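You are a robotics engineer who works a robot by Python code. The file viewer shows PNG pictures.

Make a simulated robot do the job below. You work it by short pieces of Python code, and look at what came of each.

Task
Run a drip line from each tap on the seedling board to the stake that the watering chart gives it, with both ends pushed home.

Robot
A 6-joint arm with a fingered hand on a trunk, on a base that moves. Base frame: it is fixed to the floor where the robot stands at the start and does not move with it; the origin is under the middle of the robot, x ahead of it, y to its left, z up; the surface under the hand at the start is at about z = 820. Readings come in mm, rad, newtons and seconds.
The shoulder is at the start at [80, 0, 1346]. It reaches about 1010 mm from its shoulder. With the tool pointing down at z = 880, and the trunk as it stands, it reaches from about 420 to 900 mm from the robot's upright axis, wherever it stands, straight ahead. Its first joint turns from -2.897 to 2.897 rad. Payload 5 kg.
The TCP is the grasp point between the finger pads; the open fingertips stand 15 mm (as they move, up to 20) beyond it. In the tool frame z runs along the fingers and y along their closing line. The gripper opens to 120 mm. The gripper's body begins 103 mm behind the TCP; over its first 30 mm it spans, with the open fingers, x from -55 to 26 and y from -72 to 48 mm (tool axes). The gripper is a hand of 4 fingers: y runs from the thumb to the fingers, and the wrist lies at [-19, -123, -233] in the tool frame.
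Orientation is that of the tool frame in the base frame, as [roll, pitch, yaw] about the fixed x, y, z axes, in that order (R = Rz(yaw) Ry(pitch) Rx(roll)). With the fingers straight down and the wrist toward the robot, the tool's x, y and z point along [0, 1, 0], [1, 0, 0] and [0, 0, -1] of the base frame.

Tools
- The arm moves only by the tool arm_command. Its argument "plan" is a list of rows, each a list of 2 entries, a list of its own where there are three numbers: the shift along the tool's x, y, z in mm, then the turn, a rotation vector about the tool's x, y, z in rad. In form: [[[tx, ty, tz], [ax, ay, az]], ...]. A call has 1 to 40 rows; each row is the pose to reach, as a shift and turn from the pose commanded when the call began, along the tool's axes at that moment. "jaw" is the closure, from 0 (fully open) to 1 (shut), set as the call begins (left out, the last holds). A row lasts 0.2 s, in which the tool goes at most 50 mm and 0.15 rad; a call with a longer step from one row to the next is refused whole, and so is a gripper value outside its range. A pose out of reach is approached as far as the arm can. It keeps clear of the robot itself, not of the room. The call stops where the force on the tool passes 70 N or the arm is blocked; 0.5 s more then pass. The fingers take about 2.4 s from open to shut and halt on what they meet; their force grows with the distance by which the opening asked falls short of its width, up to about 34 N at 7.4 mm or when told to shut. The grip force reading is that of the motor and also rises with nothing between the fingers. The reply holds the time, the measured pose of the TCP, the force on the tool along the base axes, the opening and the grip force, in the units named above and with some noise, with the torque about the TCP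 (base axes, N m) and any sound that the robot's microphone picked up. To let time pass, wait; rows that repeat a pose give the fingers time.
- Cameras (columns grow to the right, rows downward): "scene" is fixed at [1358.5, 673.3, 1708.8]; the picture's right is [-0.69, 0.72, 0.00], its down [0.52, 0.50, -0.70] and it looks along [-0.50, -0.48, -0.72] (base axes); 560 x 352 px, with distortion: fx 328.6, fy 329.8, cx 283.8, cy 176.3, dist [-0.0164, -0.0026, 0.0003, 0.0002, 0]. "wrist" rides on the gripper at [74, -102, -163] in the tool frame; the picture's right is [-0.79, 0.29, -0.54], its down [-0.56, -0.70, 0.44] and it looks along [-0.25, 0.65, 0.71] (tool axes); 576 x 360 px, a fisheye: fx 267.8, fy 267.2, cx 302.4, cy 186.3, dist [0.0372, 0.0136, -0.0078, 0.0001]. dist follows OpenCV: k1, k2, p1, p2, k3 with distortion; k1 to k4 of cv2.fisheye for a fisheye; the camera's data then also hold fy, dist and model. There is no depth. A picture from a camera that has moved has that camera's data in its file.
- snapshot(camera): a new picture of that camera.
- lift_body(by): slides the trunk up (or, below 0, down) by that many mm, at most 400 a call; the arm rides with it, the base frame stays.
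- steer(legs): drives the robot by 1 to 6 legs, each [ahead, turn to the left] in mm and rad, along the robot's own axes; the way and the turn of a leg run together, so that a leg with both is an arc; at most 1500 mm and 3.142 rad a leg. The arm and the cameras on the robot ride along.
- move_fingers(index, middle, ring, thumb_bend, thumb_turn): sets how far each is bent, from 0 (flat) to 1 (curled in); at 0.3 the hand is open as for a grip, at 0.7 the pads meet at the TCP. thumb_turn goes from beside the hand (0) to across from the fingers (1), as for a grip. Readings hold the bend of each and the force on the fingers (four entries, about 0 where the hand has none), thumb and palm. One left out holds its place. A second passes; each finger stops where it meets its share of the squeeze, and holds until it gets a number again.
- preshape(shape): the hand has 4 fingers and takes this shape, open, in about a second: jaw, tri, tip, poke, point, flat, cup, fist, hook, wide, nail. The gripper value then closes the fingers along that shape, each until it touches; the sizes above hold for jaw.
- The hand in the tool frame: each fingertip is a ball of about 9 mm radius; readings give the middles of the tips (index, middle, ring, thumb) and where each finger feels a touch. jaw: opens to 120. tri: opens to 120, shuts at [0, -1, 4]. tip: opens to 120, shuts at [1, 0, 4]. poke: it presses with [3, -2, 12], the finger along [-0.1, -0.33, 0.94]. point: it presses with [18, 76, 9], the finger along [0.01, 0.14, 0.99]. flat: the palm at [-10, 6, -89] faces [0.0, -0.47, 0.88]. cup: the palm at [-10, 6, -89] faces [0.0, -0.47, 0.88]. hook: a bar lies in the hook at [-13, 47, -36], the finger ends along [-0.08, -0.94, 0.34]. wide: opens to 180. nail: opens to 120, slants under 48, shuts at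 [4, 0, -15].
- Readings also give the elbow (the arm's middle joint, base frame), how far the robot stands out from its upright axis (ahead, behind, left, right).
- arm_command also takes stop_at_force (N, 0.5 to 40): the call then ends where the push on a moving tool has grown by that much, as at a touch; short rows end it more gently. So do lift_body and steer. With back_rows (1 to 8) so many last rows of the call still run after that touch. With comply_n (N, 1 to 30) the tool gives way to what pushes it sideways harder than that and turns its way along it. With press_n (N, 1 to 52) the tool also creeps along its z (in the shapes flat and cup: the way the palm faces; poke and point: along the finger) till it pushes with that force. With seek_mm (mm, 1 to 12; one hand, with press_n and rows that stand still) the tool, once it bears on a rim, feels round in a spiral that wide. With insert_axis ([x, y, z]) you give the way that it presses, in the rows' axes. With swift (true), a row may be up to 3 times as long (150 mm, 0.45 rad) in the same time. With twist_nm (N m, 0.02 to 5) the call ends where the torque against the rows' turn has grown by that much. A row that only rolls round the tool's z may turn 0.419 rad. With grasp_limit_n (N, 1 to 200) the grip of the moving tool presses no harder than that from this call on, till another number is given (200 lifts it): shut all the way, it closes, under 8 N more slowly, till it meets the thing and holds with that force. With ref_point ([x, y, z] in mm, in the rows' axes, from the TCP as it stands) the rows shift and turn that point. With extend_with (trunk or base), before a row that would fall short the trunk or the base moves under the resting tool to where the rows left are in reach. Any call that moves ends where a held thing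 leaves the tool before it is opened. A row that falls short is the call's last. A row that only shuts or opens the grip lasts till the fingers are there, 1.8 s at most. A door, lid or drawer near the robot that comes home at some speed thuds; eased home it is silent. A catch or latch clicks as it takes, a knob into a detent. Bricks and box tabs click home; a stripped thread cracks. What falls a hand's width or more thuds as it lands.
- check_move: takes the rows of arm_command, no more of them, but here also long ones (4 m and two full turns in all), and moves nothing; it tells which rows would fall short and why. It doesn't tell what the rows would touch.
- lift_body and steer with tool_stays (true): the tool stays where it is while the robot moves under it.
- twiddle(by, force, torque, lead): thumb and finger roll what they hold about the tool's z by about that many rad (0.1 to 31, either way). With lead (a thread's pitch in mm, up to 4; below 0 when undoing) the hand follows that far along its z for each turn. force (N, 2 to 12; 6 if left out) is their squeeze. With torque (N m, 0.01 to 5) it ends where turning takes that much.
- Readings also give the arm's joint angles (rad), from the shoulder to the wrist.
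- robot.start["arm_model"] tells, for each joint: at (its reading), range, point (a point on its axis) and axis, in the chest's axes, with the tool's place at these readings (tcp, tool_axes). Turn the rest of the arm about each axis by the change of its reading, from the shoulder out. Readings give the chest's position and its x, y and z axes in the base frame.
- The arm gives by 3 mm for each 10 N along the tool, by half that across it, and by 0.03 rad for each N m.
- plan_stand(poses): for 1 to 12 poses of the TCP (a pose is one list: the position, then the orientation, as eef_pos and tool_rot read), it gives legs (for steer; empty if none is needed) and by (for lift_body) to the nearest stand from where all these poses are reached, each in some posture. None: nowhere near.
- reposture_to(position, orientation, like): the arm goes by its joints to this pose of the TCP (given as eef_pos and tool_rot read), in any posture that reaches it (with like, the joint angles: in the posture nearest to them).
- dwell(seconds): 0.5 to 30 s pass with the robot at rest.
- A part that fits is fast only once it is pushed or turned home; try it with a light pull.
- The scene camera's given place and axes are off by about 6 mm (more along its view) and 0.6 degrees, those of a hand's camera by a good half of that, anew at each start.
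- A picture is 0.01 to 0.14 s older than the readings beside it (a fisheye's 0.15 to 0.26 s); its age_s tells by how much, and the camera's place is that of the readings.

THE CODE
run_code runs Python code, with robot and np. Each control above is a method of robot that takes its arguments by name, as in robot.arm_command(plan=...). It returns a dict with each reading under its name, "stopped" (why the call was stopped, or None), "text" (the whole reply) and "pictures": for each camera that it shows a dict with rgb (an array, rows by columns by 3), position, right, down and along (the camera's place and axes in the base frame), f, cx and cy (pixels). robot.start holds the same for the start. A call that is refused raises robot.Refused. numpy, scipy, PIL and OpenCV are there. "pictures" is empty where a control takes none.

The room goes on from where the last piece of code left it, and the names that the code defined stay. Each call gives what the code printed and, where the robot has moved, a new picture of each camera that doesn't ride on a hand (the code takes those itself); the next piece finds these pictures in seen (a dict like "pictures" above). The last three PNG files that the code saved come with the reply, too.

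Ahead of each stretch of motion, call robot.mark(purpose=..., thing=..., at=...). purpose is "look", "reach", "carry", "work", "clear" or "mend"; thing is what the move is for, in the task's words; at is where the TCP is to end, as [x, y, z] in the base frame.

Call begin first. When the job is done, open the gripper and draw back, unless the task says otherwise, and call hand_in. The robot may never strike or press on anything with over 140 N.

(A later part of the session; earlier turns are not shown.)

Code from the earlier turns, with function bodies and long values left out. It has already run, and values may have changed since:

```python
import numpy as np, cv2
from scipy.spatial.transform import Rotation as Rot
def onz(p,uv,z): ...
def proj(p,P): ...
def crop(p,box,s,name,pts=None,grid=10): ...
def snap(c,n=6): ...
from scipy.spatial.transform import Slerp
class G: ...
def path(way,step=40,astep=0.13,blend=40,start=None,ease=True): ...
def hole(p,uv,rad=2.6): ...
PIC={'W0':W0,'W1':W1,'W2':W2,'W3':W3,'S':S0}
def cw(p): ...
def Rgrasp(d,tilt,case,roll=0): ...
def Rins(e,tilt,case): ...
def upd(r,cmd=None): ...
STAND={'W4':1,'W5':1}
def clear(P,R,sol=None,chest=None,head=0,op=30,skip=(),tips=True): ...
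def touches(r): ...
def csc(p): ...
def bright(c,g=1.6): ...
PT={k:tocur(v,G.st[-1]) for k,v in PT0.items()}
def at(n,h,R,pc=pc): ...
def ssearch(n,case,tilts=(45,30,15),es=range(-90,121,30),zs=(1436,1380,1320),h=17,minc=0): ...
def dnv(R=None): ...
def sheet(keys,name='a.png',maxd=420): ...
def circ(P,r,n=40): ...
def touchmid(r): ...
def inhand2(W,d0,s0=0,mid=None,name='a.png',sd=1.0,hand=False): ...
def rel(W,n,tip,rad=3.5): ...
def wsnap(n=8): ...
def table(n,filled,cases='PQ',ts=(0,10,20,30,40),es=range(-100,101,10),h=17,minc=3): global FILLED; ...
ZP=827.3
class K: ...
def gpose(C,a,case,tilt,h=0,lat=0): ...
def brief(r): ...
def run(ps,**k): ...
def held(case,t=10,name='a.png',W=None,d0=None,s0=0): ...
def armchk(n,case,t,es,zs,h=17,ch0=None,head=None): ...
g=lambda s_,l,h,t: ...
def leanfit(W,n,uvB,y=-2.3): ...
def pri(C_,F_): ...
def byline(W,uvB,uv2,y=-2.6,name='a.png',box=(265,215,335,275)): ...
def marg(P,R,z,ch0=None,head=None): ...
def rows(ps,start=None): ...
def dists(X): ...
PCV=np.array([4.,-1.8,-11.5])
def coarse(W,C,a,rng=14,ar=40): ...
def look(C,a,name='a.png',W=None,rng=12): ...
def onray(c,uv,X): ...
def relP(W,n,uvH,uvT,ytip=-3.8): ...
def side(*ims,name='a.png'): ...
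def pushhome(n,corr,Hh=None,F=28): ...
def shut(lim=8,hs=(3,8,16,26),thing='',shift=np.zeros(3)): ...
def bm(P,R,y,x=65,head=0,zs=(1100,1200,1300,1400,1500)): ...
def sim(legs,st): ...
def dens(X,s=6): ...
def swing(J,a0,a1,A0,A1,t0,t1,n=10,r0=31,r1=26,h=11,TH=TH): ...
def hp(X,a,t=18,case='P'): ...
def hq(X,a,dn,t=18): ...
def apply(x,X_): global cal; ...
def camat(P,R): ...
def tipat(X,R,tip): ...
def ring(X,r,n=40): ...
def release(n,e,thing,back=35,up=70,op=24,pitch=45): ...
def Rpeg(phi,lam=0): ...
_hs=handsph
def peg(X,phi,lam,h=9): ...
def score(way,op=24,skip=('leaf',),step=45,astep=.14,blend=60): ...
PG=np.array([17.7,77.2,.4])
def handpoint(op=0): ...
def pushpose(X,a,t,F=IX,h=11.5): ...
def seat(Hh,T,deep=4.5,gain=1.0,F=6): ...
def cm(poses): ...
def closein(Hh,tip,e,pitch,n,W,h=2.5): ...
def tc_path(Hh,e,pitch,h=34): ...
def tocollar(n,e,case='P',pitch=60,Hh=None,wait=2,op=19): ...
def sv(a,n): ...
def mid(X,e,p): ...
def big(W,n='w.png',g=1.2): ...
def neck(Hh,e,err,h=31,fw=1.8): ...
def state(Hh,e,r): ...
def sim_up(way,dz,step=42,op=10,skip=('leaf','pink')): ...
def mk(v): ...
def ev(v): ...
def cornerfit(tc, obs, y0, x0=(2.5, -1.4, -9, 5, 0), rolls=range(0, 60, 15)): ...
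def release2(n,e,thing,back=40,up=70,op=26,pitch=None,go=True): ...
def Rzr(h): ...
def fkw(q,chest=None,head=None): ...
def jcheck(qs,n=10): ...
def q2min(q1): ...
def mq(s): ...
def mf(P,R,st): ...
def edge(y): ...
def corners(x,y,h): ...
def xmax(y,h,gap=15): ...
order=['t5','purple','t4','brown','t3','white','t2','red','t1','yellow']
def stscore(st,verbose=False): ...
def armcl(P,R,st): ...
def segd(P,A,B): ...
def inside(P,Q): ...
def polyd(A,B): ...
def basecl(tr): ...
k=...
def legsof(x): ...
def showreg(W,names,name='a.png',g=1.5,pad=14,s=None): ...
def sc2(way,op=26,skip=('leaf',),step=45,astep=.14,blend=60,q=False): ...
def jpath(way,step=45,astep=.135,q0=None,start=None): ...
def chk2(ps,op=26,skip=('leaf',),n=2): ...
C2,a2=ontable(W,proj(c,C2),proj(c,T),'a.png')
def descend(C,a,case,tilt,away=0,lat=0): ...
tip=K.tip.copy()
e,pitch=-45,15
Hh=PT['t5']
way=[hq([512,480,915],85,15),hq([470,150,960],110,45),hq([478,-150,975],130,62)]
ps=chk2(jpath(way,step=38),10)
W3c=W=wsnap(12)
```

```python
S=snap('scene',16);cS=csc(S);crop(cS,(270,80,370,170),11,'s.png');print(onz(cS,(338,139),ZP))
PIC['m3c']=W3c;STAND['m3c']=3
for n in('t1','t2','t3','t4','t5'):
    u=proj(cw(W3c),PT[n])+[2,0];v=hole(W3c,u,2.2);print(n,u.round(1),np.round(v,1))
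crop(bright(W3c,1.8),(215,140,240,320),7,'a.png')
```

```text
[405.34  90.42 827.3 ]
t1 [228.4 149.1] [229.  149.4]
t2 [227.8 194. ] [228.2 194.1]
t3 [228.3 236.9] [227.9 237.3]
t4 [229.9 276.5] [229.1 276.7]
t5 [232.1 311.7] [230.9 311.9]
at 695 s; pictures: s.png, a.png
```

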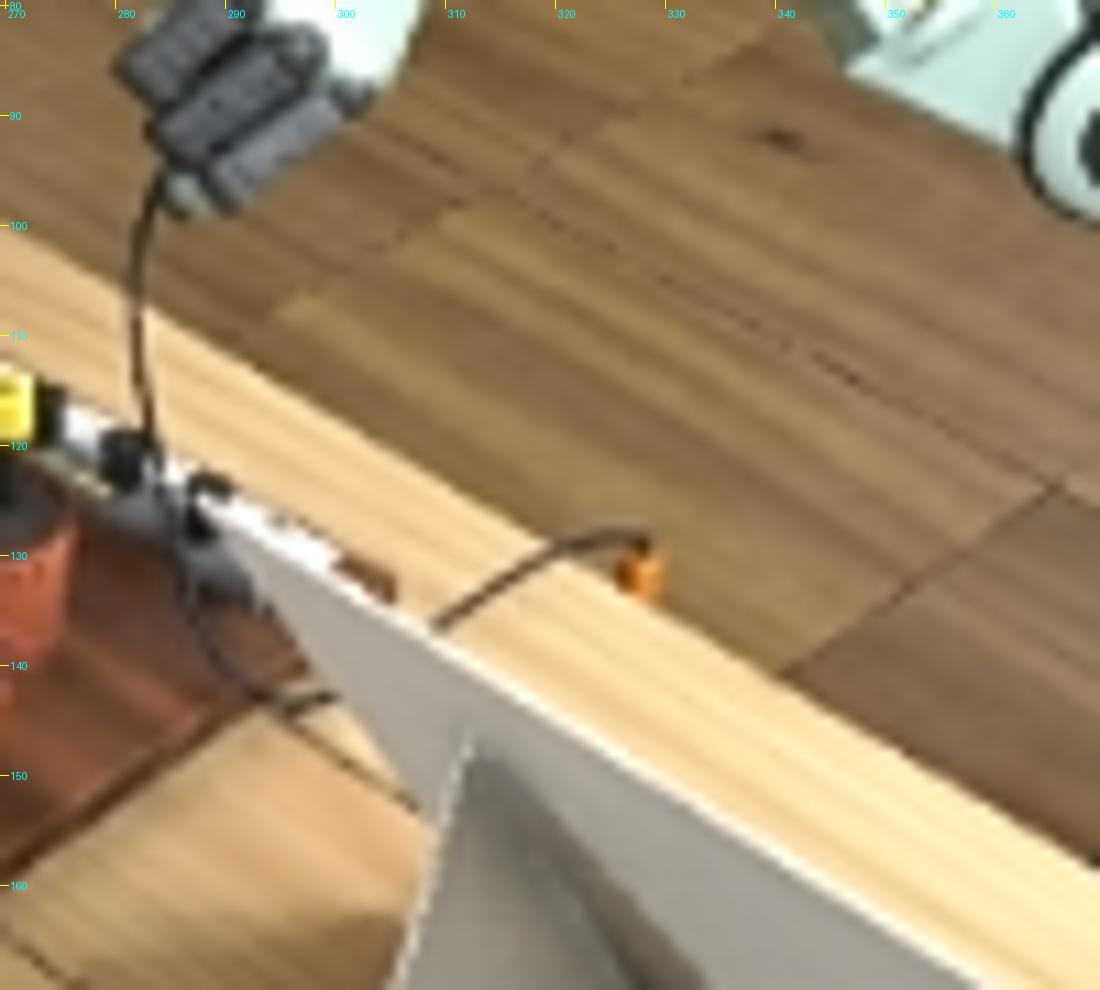

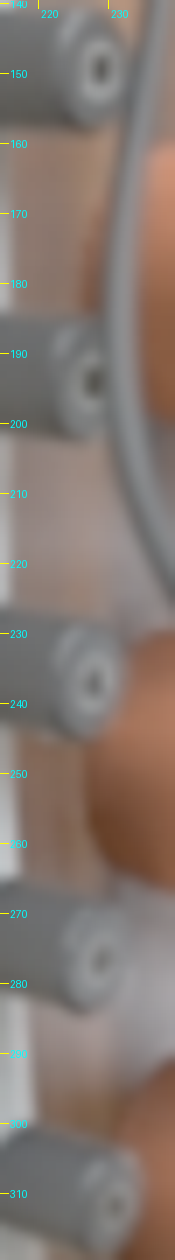

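```python
way=[hq([510,-30,1130],122,58),hq([528,110,1262],112,55),hq([548,270,1225],102,42),hq([540,430,1060],94,18),hq([528,515,890],90,0)]
ps=chk2(jpath(way,step=36),10);print(np.array([p[0] for p in ps]).round()[::2].tolist())
k=next(i for i,p in enumerate(ps) if p[0][1]>250)
robot.mark(purpose='mend',thing='drip line for tap 5 (lay it out again)',at=ps[-1][0].round().tolist())
PS=ps[k+1:];r=run(ps[:k+1]);S=snap('scene',10);crop(csc(S),(270,20,460,220),6,'s.png');W=wsnap(6);crop(bright(W,1.2),(250,190,350,280),8,'w.png')
```

```text
rows 30 marg -0.22 maxdq 0.12 [(57.1, 'chart', 'hand', 29), (77.5, 'table', 'hand', 29)] row 8, 9, 10, 11, 12, 13, 14, 15, 16, 17, 18, 19, 20, 21, 22, 23, 24 (
Traceback (most recent call last):
  File "code424", line 2, in <module>
    ps=chk2(jpath(way,step=36),10);print(np.array([p[0] for p in ps]).round()[::2].tolist())
                                                                 ^^
TypeError: 'NoneType' object is not iterable
at 695 s; pictures: scene
```

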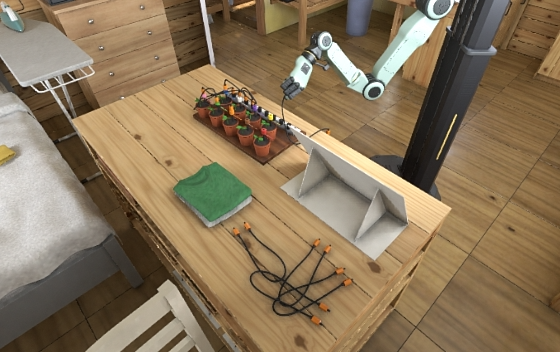

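```python
ST=lambda: (G.chest[0],G.chest[1],np.degrees(G.head),G.chest[2])
for X in([510,-30,1130],[528,110,1262],[548,270,1225],[540,430,1060],[500,300,1290]):
    print(X)
    for dn in(0,20,45,70,90,110): print('   dn',dn,['%d:%.2f'%(a_,mf(*hq(X,a_,dn),ST())) for a_ in(70,90,110,130,150,170,190,210)])
```

```text
[510, -30, 1130]
   dn 0 ['70:-0.10', '90:-0.10', '110:-0.13', '130:-0.21', '150:-0.31', '170:-0.41', '190:-0.48', '210:-0.52']
   dn 20 ['70:-0.17', '90:-0.16', '110:-0.15', '130:-0.18', '150:-0.25', '170:-0.34', '190:-0.46', '210:-0.57']
   dn 45 ['70:-0.07', '90:-0.07', '110:-0.07', '130:-0.08', '150:-0.10', '170:-0.16', '190:-0.27', '210:-0.41']
   dn 70 ['70:0.17', '90:0.22', '110:0.21', '130:0.19', '150:0.18', '170:0.12', '190:0.00', '210:-0.17']
   dn 90 ['70:0.39', '90:0.48', '110:0.28', '130:0.21', '150:0.27', '170:0.41', '190:0.24', '210:0.01']
   dn 110 ['70:-0.57', '90:-1.00', '110:-1.00', '130:-1.00', '150:-1.00', '170:-0.41', '190:-0.28', '210:-0.09']
[528, 110, 1262]
   dn 0 ['70:-0.35', '90:-0.28', '110:-0.25', '130:-0.26', '150:-0.32', '170:-0.42', '190:-0.51', '210:-0.52']
   dn 20 ['70:-0.39', '90:-0.38', '110:-0.34', '130:-0.31', '150:-0.31', '170:-0.36', '190:-0.46', '210:-0.57']
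   dn 45 ['70:-0.22', '90:-0.26', '110:-0.30', '130:-0.29', '150:-0.26', '170:-0.24', '190:-0.27', '210:-0.37']
   dn 70 ['70:0.02', '90:0.04', '110:-0.02', '130:-0.10', '150:-0.09', '170:-0.02', '190:-0.01', '210:-0.09']
   dn 90 ['70:0.22', '90:0.31', '110:0.30', '130:0.22', '150:0.19', '170:0.25', '190:0.26', '210:0.16']
   dn 110 ['70:-0.46', '90:-0.67', '110:-1.00', '130:-1.00', '150:-1.00', '170:-1.00', '190:-0.44', '210:-0.25']
[548, 270, 1225]
   dn 0 ['70:-0.26', '90:-0.22', '110:-0.17', '130:-0.16', '150:-0.20', '170:-0.28', '190:-0.35', '210:-1.00']
   dn 20 ['70:-0.28', '90:-0.27', '110:-0.25', '130:-0.23', '150:-0.22', '170:-0.25', '190:-0.32', '210:-0.41']
   dn 45 ['70:-0.17', '90:-0.14', '110:-0.16', '130:-0.18', '150:-0.17', '170:-0.16', '190:-0.18', '210:-0.24']
   dn 70 ['70:-0.02', '90:0.09', '110:0.12', '130:0.08', '150:0.04', '170:0.05', '190:0.07', '210:0.02']
   dn 90 ['70:0.10', '90:0.29', '110:0.39', '130:0.40', '150:0.27', '170:0.27', '190:0.35', '210:0.29']
   dn 110 ['70:-0.29', '90:-0.49', '110:-1.00', '130:-1.00', '150:-1.00', '170:-1.00', '190:-1.00', '210:-0.33']
[540, 430, 1060]
   dn 0 ['70:0.10', '90:0.13', '110:0.15', '130:0.13', '150:0.07', '170:-0.00', '190:-0.06', '210:-1.00']
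   dn 20 ['70:-0.01', '90:0.05', '110:0.09', '130:0.10', '150:0.08', '170:0.03', '190:-0.04', '210:-0.13']
   dn 45 ['70:-0.03', '90:0.08', '110:0.16', '130:0.19', '150:0.20', '170:0.17', '190:0.12', '210:0.02']
   dn 70 ['70:-0.00', '90:0.17', '110:0.32', '130:0.43', '150:0.49', '170:0.48', '190:0.42', '210:0.30']
   dn 90 ['70:-1.00', '90:0.23', '110:0.34', '130:0.38', '150:0.49', '170:0.45', '190:0.49', '210:0.59']
   dn 110 ['70:-0.06', '90:-0.24', '110:-1.00', '130:-1.00', '150:-1.00', '170:-1.00', '190:-1.00', '210:-1.00']
[500, 300, 1290]
   dn 0 ['70:-0.45', '90:-0.40', '110:-0.33', '130:-0.28', '150:-0.29', '170:-0.35', '190:-0.45', '210:-0.56']
   dn 20 ['70:-0.42', '90:-0.44', '110:-0.43', '130:-0.39', '150:-0.35', '170:-0.35', '190:-0.39', '210:-0.48']
   dn 45 ['70:-0.27', '90:-0.26', '110:-0.31', '130:-0.36', '150:-0.35', '170:-0.30', '190:-0.27', '210:-0.30']
   dn 70 ['70:-0.09', '90:-0.00', '110:-0.00', '130:-0.09', '150:-0.18', '170:-0.15', '190:-0.06', '210:-0.03']
   dn 90 ['70:0.05', '90:0.21', '110:0.28', '130:0.24', '150:0.12', '170:0.10', '190:0.20', '210:0.23']
   dn 110 ['70:-0.26', '90:-0.47', '110:-0.70', '130:-1.00', '150:-1.00', '170:-1.00', '190:-1.00', '210:-0.45']
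at 695 s; pictures: none, as the robot has not moved
```

```python
way=[hq([510,-30,1130],125,80),hq([528,110,1258],112,88),hq([548,270,1220],110,83),hq([540,420,1060],110,55),hq([530,500,930],98,15),hq([526,525,875],90,0)]
ps=chk2(jpath(way,step=36),10);print(np.array([p[0] for p in ps]).round()[::2].tolist())
k=next(i for i,p in enumerate(ps) if p[0][1]>230)
robot.mark(purpose='mend',thing='drip line for tap 5 (lay it out again)',at=ps[-1][0].round().tolist())
PS=ps[k+1:];r=run(ps[:k+1]);S=snap('scene',10);crop(csc(S),(270,20,460,220),6,'s.png');W=wsnap(6);crop(bright(W,1.2),(250,190,350,280),8,'w.png')
```

```text
rows 32 marg 0.21 maxdq 0.14 [(51.9, 'chart', 'hand', 31), (62.5, 'table', 'hand', 31)] ok
[[489.0, -148.0, 984.0], [499.0, -110.0, 1042.0], [509.0, -70.0, 1099.0], [526.0, -21.0, 1146.0], [537.0, 20.0, 1201.0], [535.0, 71.0, 1249.0], [537.0, 139.0, 1255.0], [546.0, 207.0, 1240.0], [556.0, 270.0, 1212.0], [560.0, 322.0, 1166.0], [555.0, 368.0, 1113.0], [546.0, 409.0, 1057.0], [542.0, 445.0, 1001.0], [539.0, 474.0, 955.0], [531.0, 500.0, 912.0], [528.0, 522.0, 871.0]]
t 699.2 P [553.0, 242.8, 1229.7] F [0.4, 0.0, -0.1] w 5.7 ff 3.6 3.6 ['touch: [[4.2, 4.8, -14.1], -, -, [4.4, -9.3, -15.7]]']
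at 700 s; pictures: scene, s.png, w.png
```

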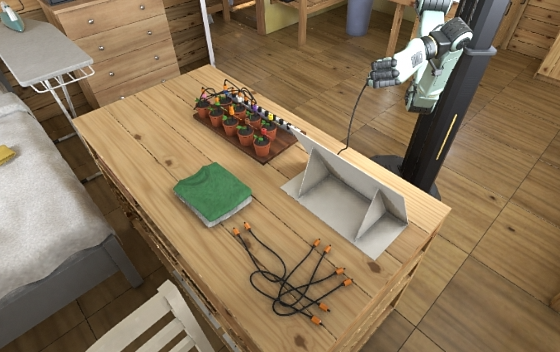

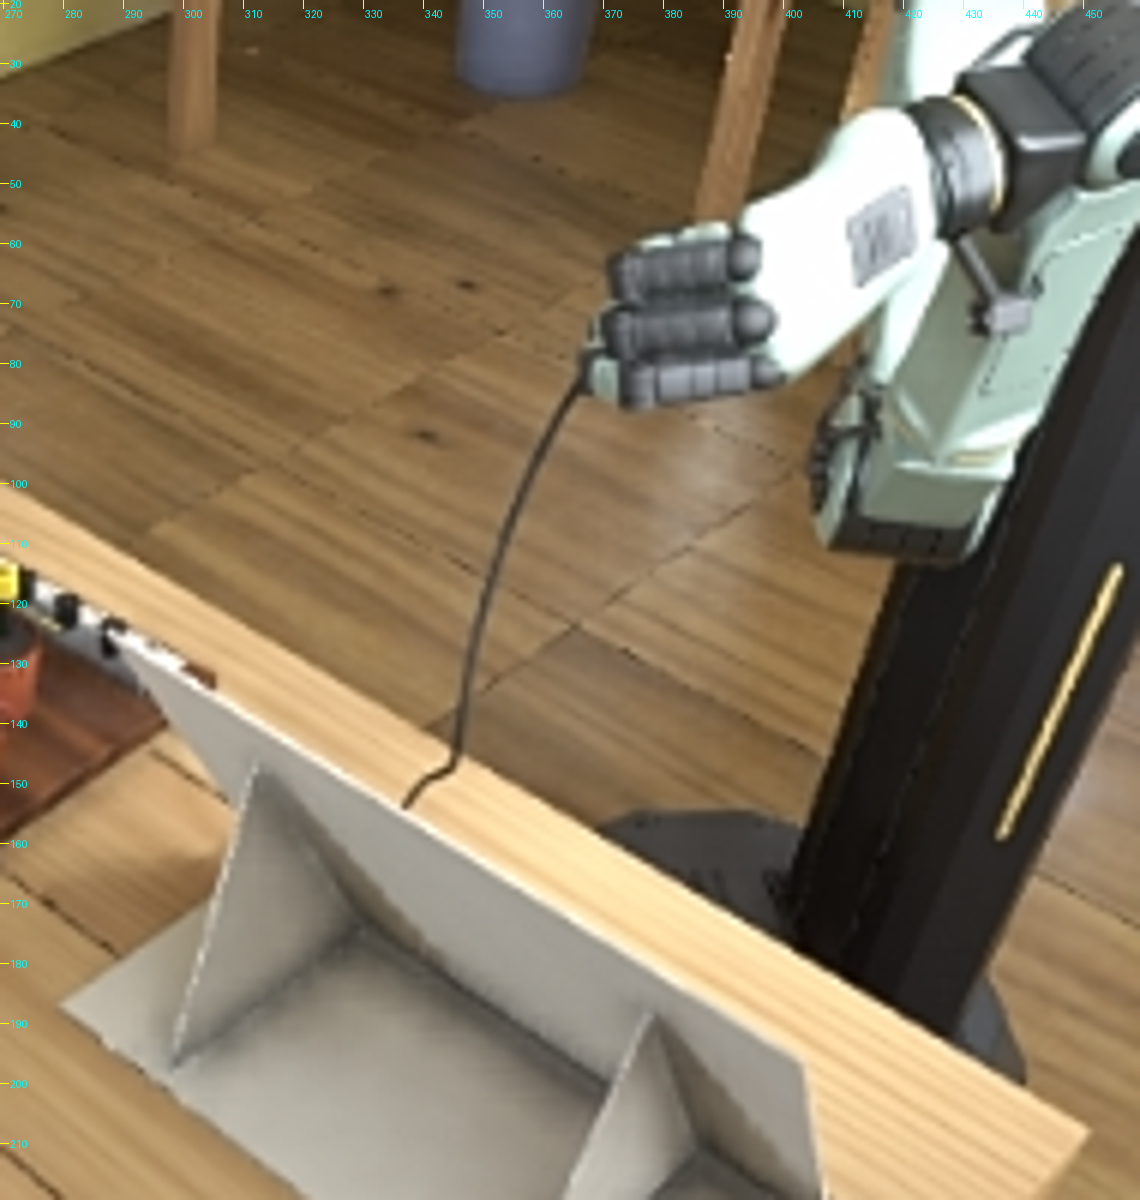

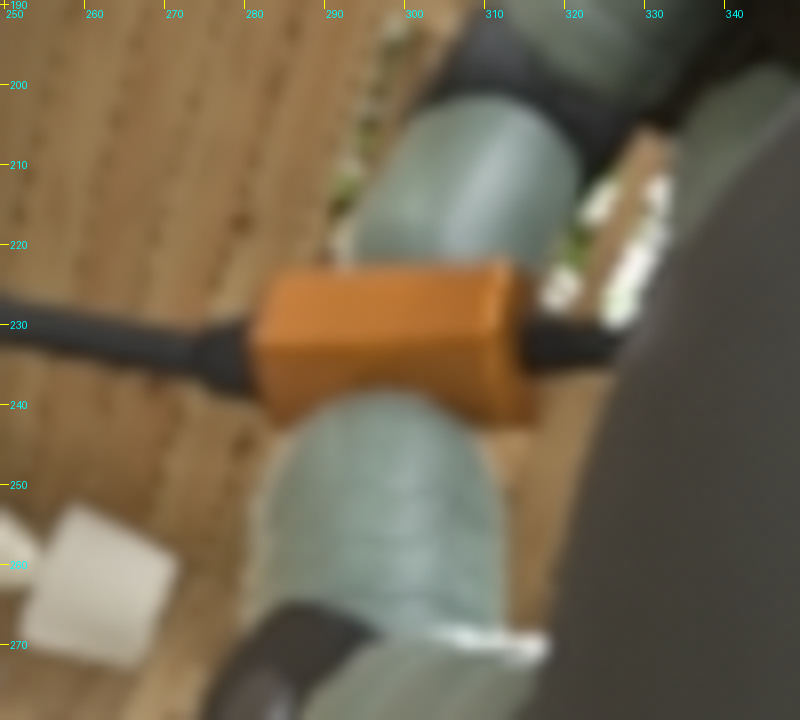

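```python
way=[hq([490,245,1185],112,80),hq([480,370,1080],110,62),hq([490,460,940],98,18),hq([498,505,862],90,0)]
ps=chk2(jpath(way,step=30),10);print(np.array([p[0] for p in ps]).round()[::2].tolist())
r=run(ps+[ps[-1]]);S=snap('scene',10);crop(csc(S),(290,100,470,240),6,'s.png');W=wsnap(6);big(W,g=1.1)
```

```text
rows 20 marg 0.13 maxdq 0.14 [(49.5, 'table', 'hand', 19), (69.1, 'chart', 'hand', 19)] ok
[[539.0, 235.0, 1222.0], [498.0, 233.0, 1187.0], [492.0, 274.0, 1150.0], [489.0, 319.0, 1116.0], [485.0, 359.0, 1077.0], [494.0, 387.0, 1029.0], [499.0, 417.0, 984.0], [495.0, 446.0, 944.0], [491.0, 476.0, 897.0], [498.0, 502.0, 857.0]]
t 705.1 P [498.9, 502.6, 849.6] F [0.4, 0.5, 0.0] w 5.7 ff 3.9 4.1 ['touch: [[4.4, 4.9, -14.9], -, -, [4.1, -8.7, -15.7]]']
at 706 s; pictures: scene, s.png, w.png
```

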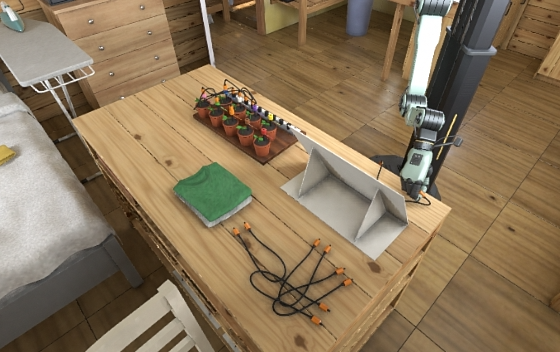

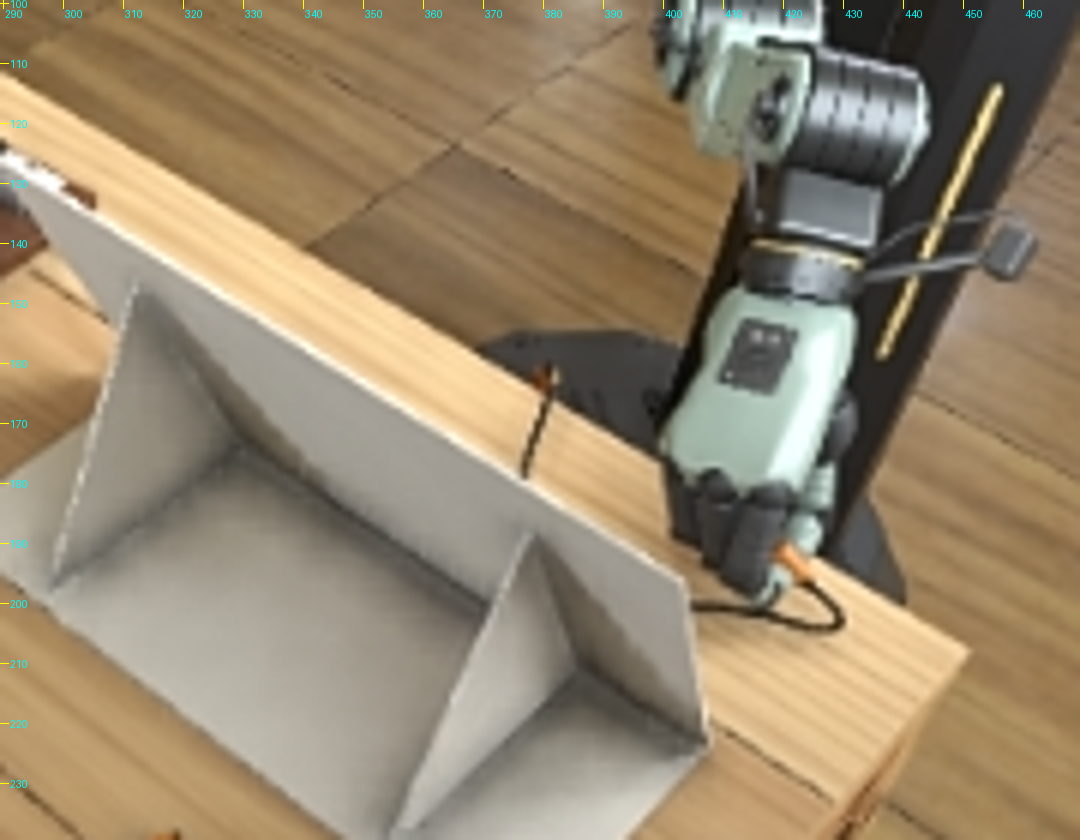

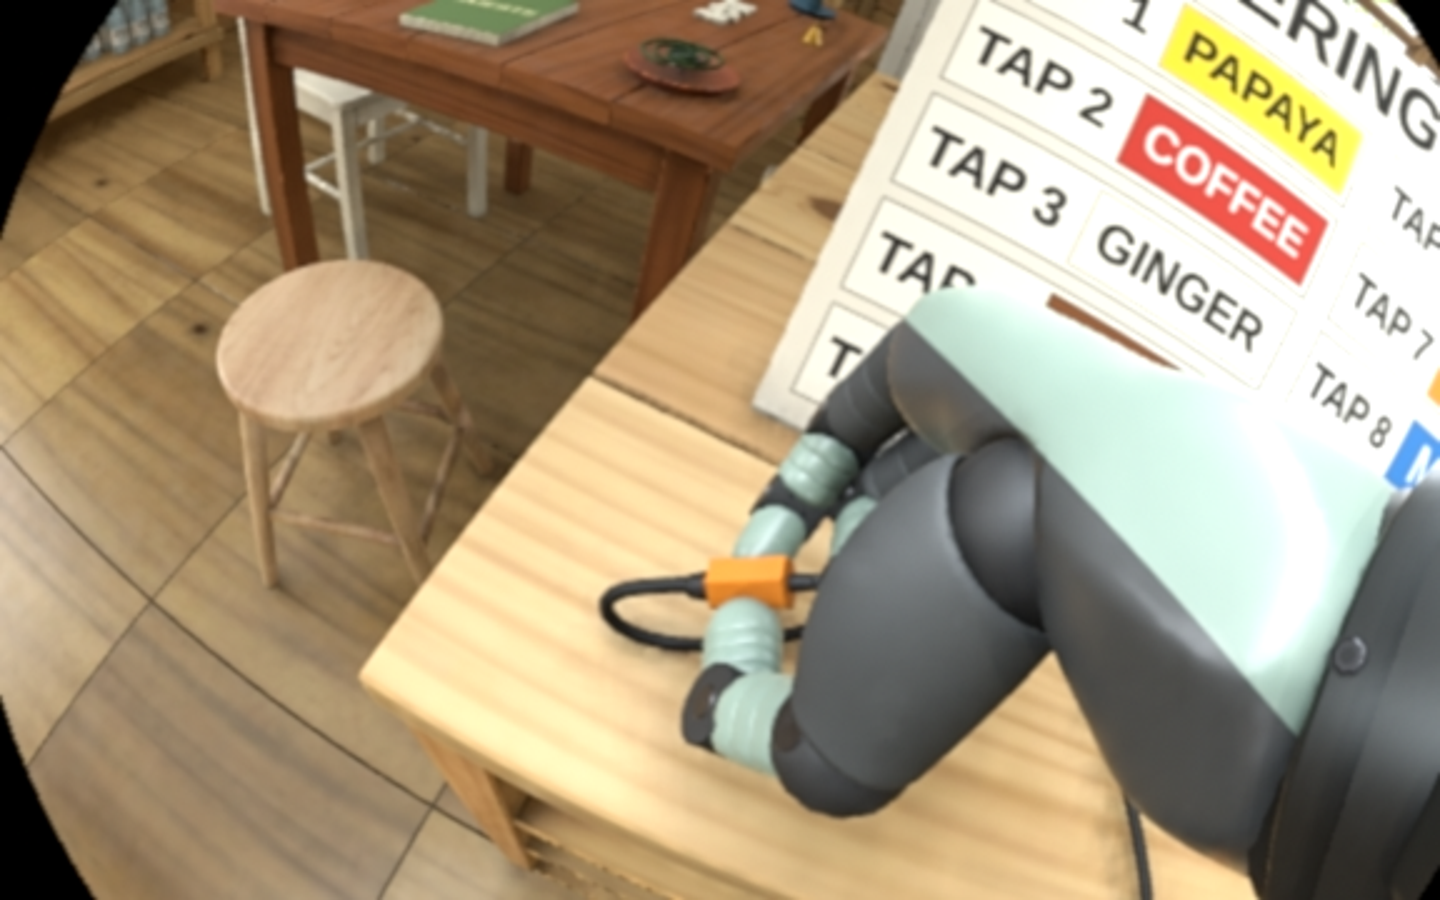

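```python
S=snap('scene',40);cS=csc(S);W=wsnap(10);c=cw(W)
crop(cS,(360,150,440,215),16,'s.png')
for uv in[(380.3,162),(381,165.5),(379,172),(377,178.5),(405,200.5),(415,201.5),(425,204),(429.5,203),(427,199),(421.5,193.5)]: print(uv,[onz(cS,uv,z).round().tolist() for z in(810,824,850)])
for uv in[(459,358),(452,322),(280,258),(250,252),(241,242)]: print('w',uv,[onz(c,uv,z).round().tolist() for z in(824,850)])
```

```text
(380.3, 162) [[387.0, 291.0, 810.0], [402.0, 297.0, 824.0], [429.0, 308.0, 850.0]]
(381, 165.5) [[402.0, 304.0, 810.0], [417.0, 310.0, 824.0], [444.0, 321.0, 850.0]]
(379, 172) [[440.0, 318.0, 810.0], [454.0, 324.0, 824.0], [480.0, 334.0, 850.0]]
(377, 178.5) [[475.0, 332.0, 810.0], [489.0, 337.0, 824.0], [514.0, 347.0, 850.0]]
(405, 200.5) [[500.0, 465.0, 810.0], [514.0, 469.0, 824.0], [538.0, 475.0, 850.0]]
(415, 201.5) [[480.0, 494.0, 810.0], [493.0, 497.0, 824.0], [519.0, 502.0, 850.0]]
(425, 204) [[466.0, 526.0, 810.0], [480.0, 528.0, 824.0], [505.0, 533.0, 850.0]]
(429.5, 203) [[450.0, 535.0, 810.0], [464.0, 538.0, 824.0], [490.0, 542.0, 850.0]]
(427, 199) [[439.0, 520.0, 810.0], [453.0, 522.0, 824.0], [480.0, 527.0, 850.0]]
(421.5, 193.5) [[428.0, 493.0, 810.0], [443.0, 496.0, 824.0], [469.0, 501.0, 850.0]]
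w (459, 358) [[455.0, 320.0, 824.0], [447.0, 346.0, 850.0]]
w (452, 322) [[489.0, 332.0, 824.0], [477.0, 356.0, 850.0]]
w (280, 258) [[492.0, 510.0, 824.0], [480.0, 511.0, 850.0]]
w (250, 252) [[486.0, 534.0, 824.0], [475.0, 533.0, 850.0]]
w (241, 242) [[491.0, 545.0, 824.0], [479.0, 541.0, 850.0]]
at 706 s; pictures: s.png
```

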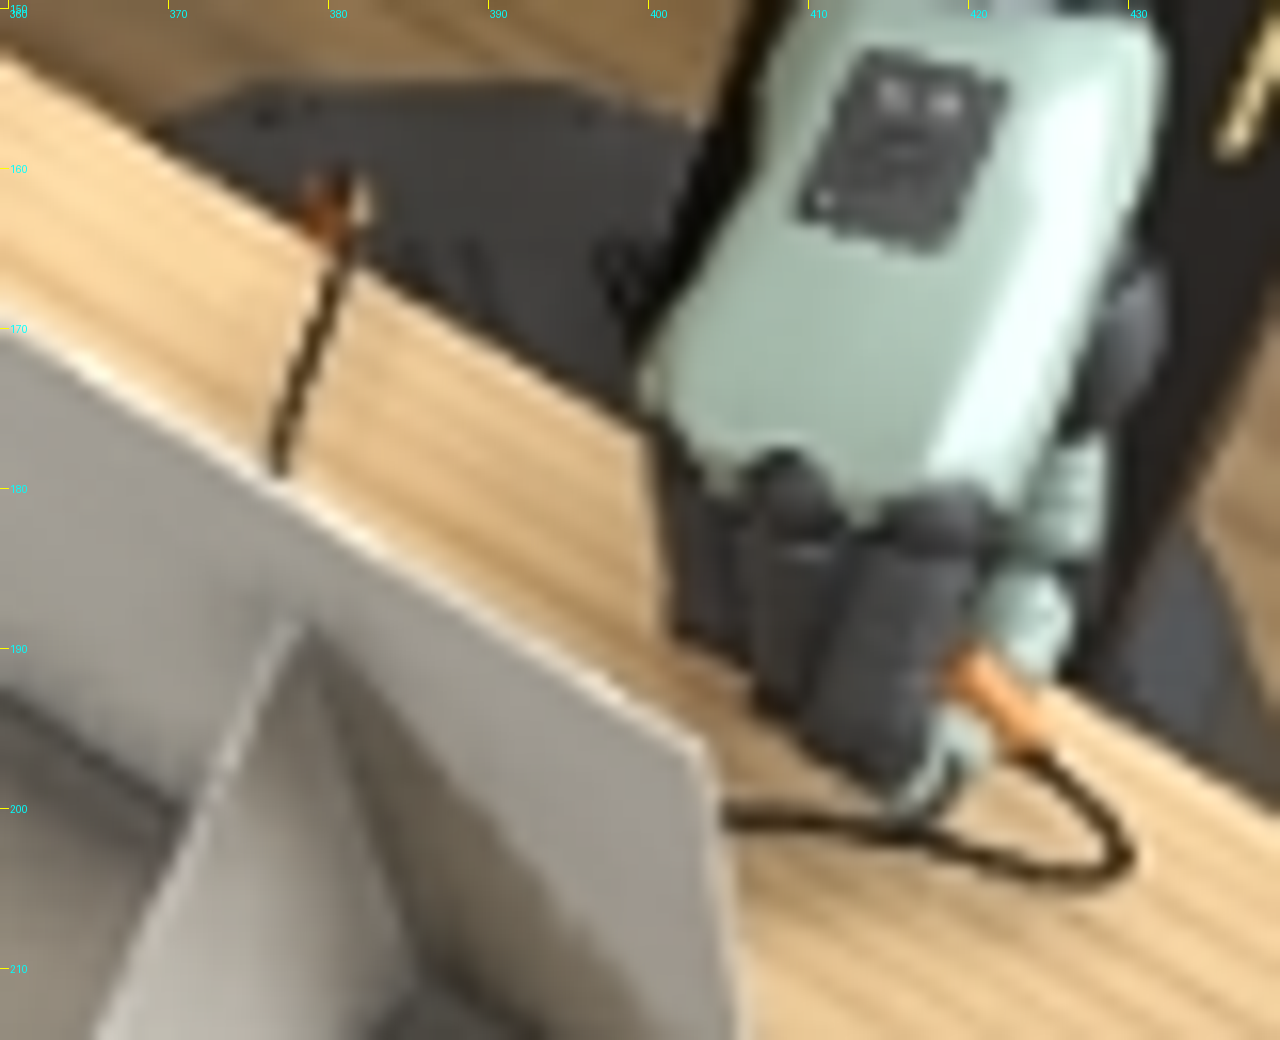

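```python
way=[hq([512,498,868],104,0),hq([516,465,868],108,0),hq([515,430,858],108,0)]
ps=chk2(path(way,14,.06,10),10)
r=run(ps+[ps[-1]]);S=snap('scene',20);crop(csc(S),(320,120,450,225),9,'s.png');W=wsnap(6);big(W,g=1.0)
```

```text
rows 11 marg 0.56 maxdq 0.07 [(38.9, 'chart', 'hand', 10), (45.5, 'table', 'hand', 10)] ok
t 708.8 P [517.8, 431.2, 846.4] F [0.1, 0.0, 0.1] w 5.7 ff 4.0 4.1 ['touch: [[5.3, 5.0, -14.9], -, -, [4.1, -9.5, -15.7]]']
at 709 s; pictures: scene, s.png, w.png
```

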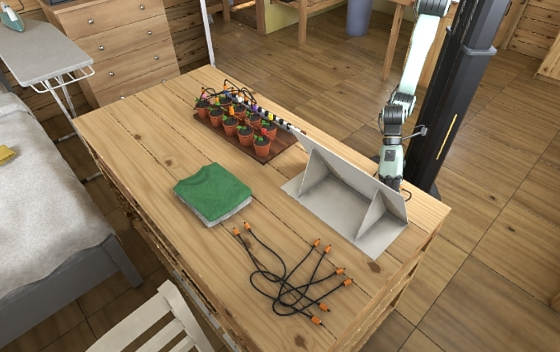

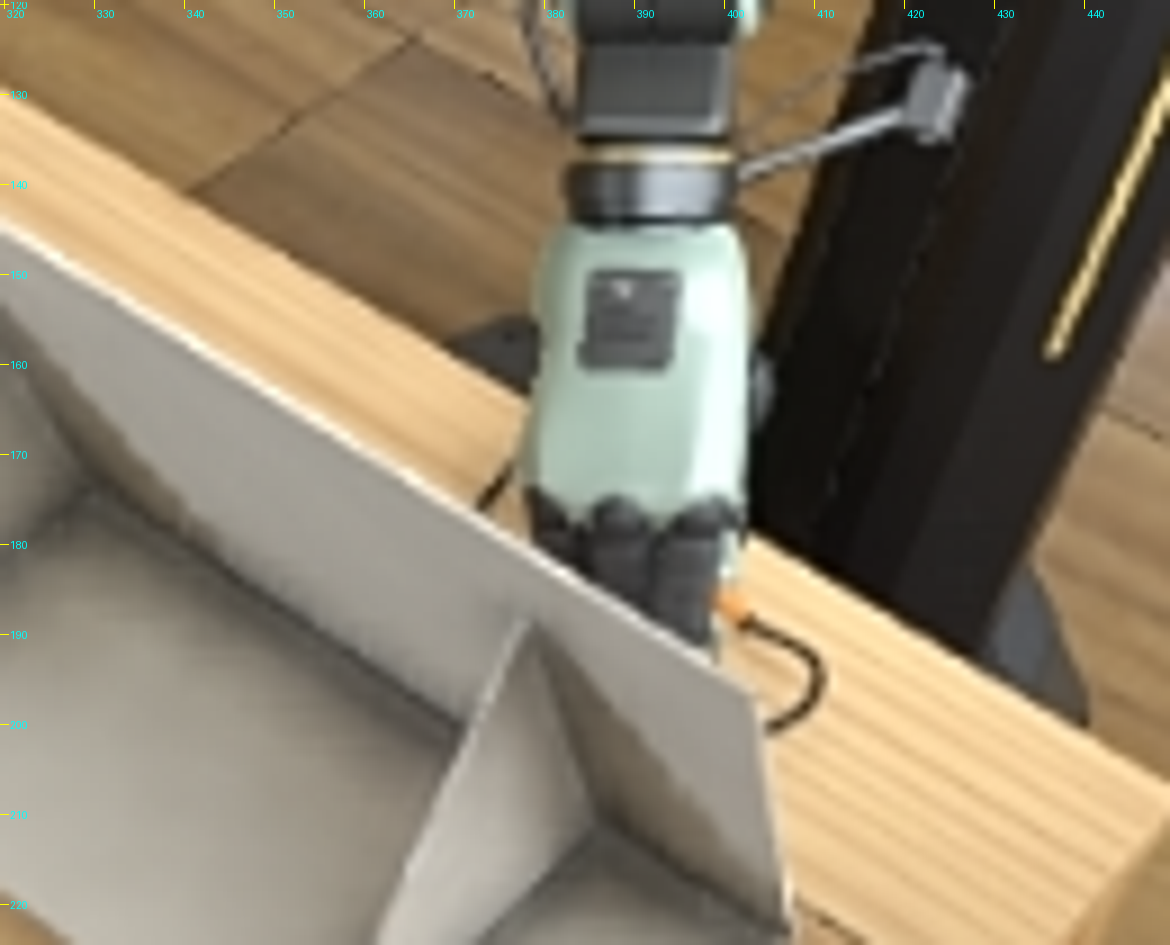

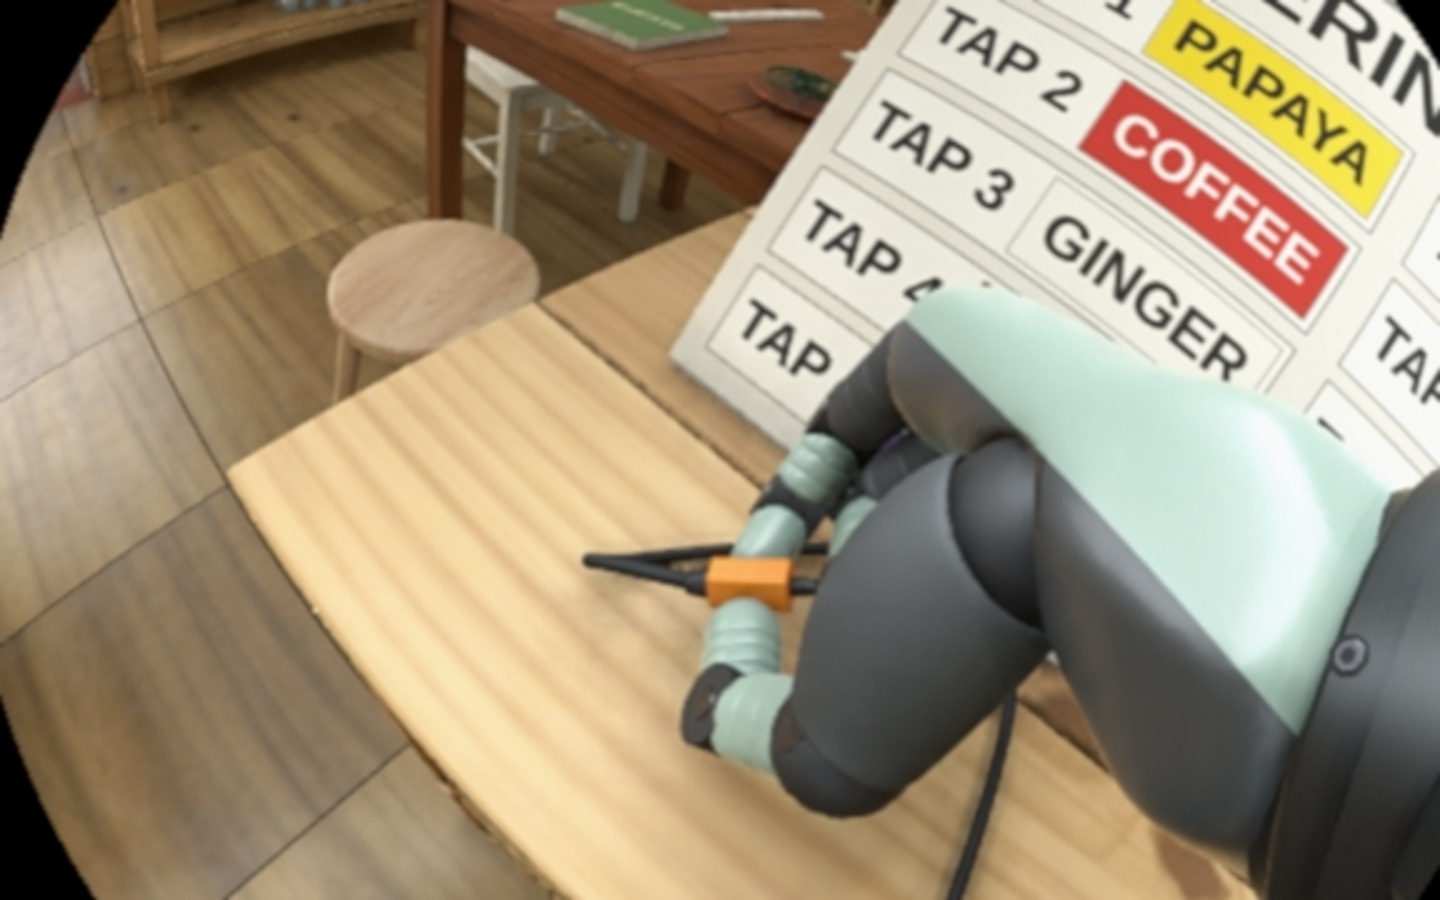

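```python
ps=[hq([512,436,z],108,0) for z in(850,842,836)]
r=run(ps,stop_at_force=3)
P,R=G.cP.copy(),G.cR.copy()
robot.mark(purpose='clear',thing='drip line for tap 5',at=hq([500,400,930],120,10)[0].round().tolist())
ps=[(P,R),(P+[0,0,2],R),(P+[0,0,6],R),(P+[0,0,16],R)]+path([hq([500,400,935],120,10)],30,.1,10,start=(P+[0,0,16],R))
ps=chk2(ps,40);r=run(ps,jaw=1-40/120);S=snap('scene',20);crop(csc(S),(320,120,450,225),9,'s.png');W=wsnap(8);big(W,g=1.0)
```

```text
t 710.2 P [514.3, 437.2, 824.2] F [0.1, -0.6, -0.2] w 5.5 ff 2.8 2.9 ['touch: [[5.3, 4.5, -13.3], -, -, [4.0, -9.4, -16.7]]'] 
rows 9 marg 0.28 maxdq 0.08 [(23.5, 'table', 'hand', 0), (30.7, 'chart', 'hand', 0)] ok
t 713.8 P [502.4, 399.2, 923.4] F [0.1, -1.3, -0.7] w 38.6 ff 0.0 0.0 []
at 714 s; pictures: scene, s.png, w.png
```

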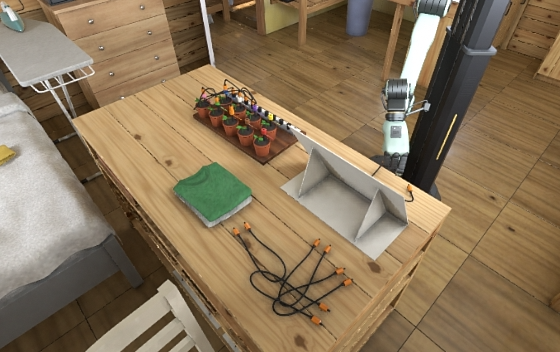

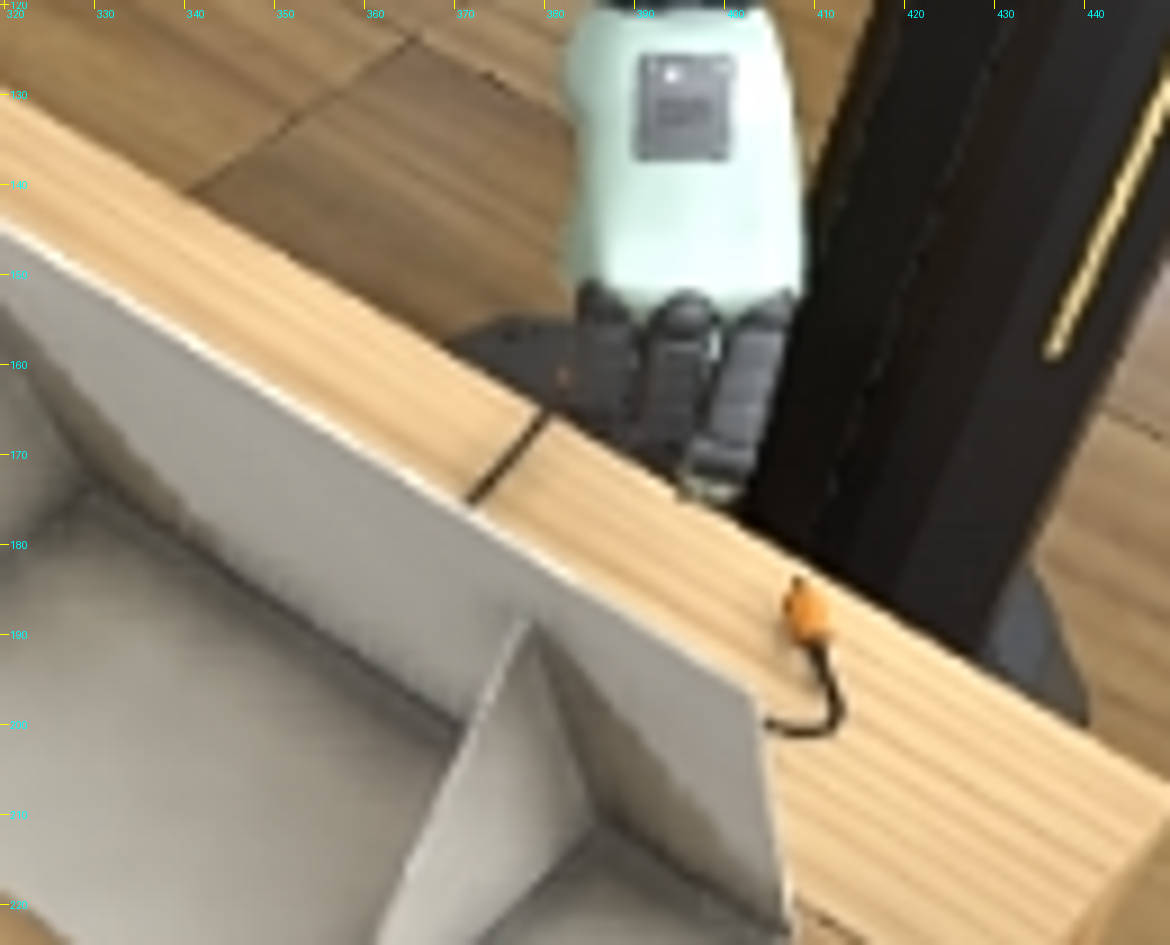

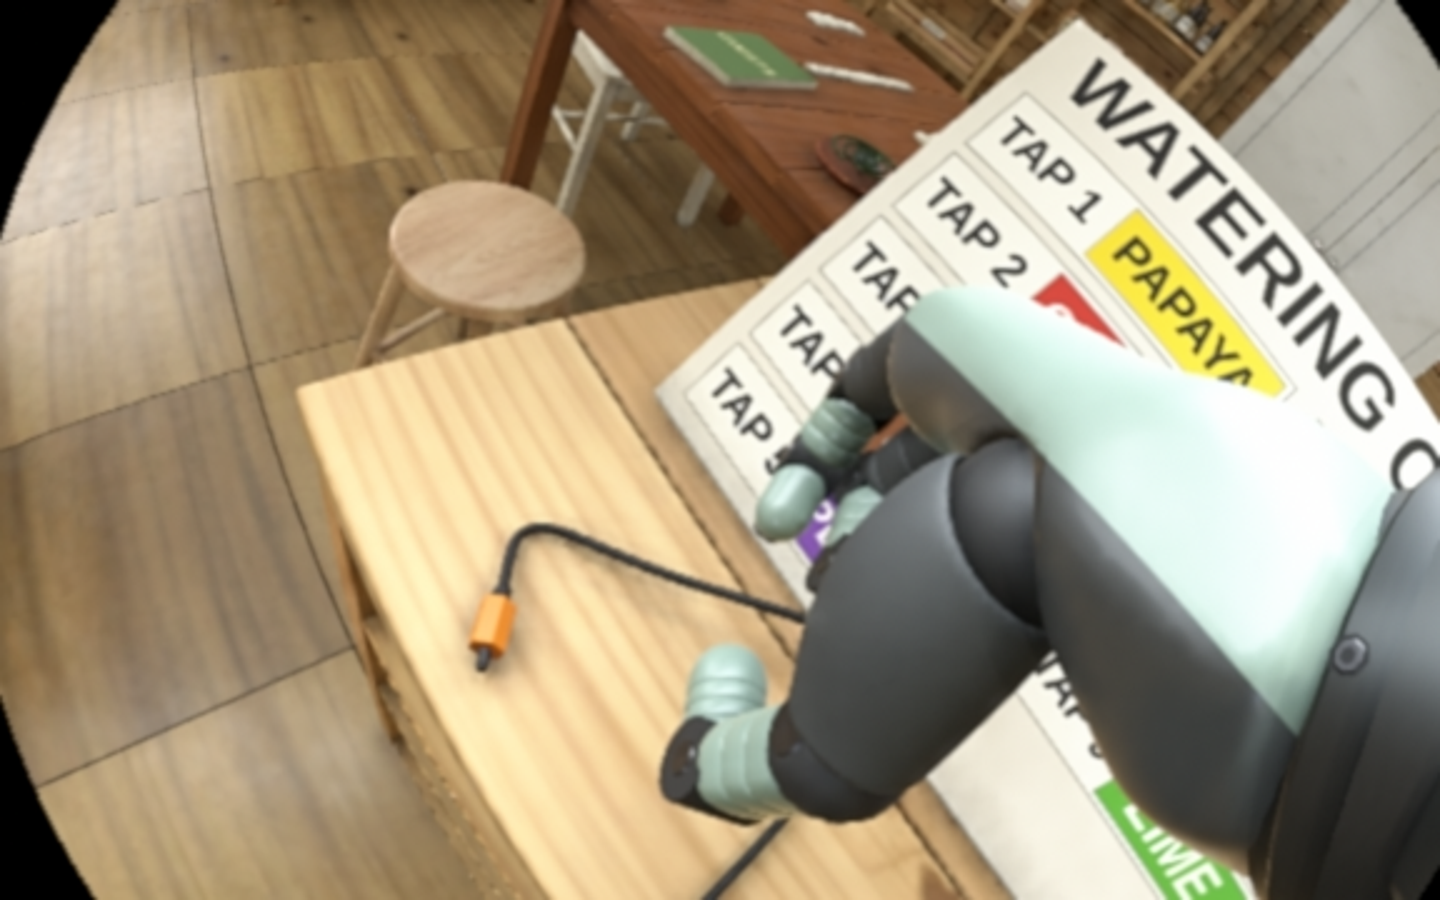

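```python
c=cw(W)
print([onz(c,np.array(uv)/2.5,823).round().tolist() for uv in((505,590),(520,535),(550,527),(680,575),(805,618),(785,822),(705,898))])
print(PG);handsph=handpoint
for lam in(0,15,30):
    o=[]
    for phi in range(-90,181,30):
        m=min(mf(*peg(X,phi,lam),ST()) for X in([545,345],[535,100]));cl=min(clear(*peg(X,phi,lam),skip=('leaf','table'))[0][0] for X in([545,345],[535,100]))
        o.append('%d:%.2f/%d'%(phi,m,cl))
    print(lam,o)
handsph=_hs
```

```text
[[477.0, 466.0, 823.0], [496.0, 485.0, 823.0], [511.0, 482.0, 823.0], [552.0, 432.0, 823.0], [595.0, 380.0, 823.0], [518.0, 315.0, 823.0], [469.0, 314.0, 823.0]]
[17.7 77.2  0.4]
0 ['-90:-0.06/37', '-60:0.04/37', '-30:0.24/37', '0:0.42/37', '30:0.30/37', '60:0.15/30', '90:0.08/8', '120:-1.00/-10', '150:-1.00/-39', '180:-1.00/-39']
15 ['-90:-1.00/37', '-60:0.13/37', '-30:0.35/37', '0:0.25/37', '30:0.44/38', '60:0.26/21', '90:-1.00/-8', '120:-1.00/-39', '150:-1.00/-23', '180:-1.00/-22']
30 ['-90:-1.00/9', '-60:0.19/37', '-30:0.26/37', '0:0.12/37', '30:0.30/36', '60:0.34/-5', '90:-1.00/-34', '120:-1.00/-40', '150:-1.00/-24', '180:-1.00/-21']
at 714 s; pictures: none, as the robot has not moved
```

```python
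robot.mark(purpose='mend',thing='drip line for tap 5 (draw it back onto the table)',at=peg([530,110],15,5,7)[0].round().tolist())
r=upd(robot.preshape(shape='point'));handsph=handpoint
ps=chk2(path([peg([545,352],15,5,45),peg([545,352],15,5,13)],30,.12,15),0)
r=run(ps);r=run([peg([545,352],15,5,h) for h in(10,7.5,5,3)],stop_at_force=2.5)
print((G.P+G.R@PG).round(1));W=wsnap(6);big(W,g=1.0)
```

```text
rows 6 marg 0.30 maxdq 0.08 [(29.1, 'table', 'hand', 5), (40.4, 'chart', 'hand', 5)] ok
t 717.0 P [477.5, 316.7, 825.5] F [-0.5, 0.0, 0.2] w 0.0 ff 0.1 0.0 [] 
t 718.6 P [475.8, 317.2, 819.6] F [-0.2, 0.3, 1.4] w 115.0 ff 1.5 0.1 ['touch: [[18.8, 75.6, 7.9], -, -, -]'] stopped in row 4: the force on the tool changed by as much as was aske
[545.4 354.3 826.2]
at 719 s; pictures: scene, w.png
```

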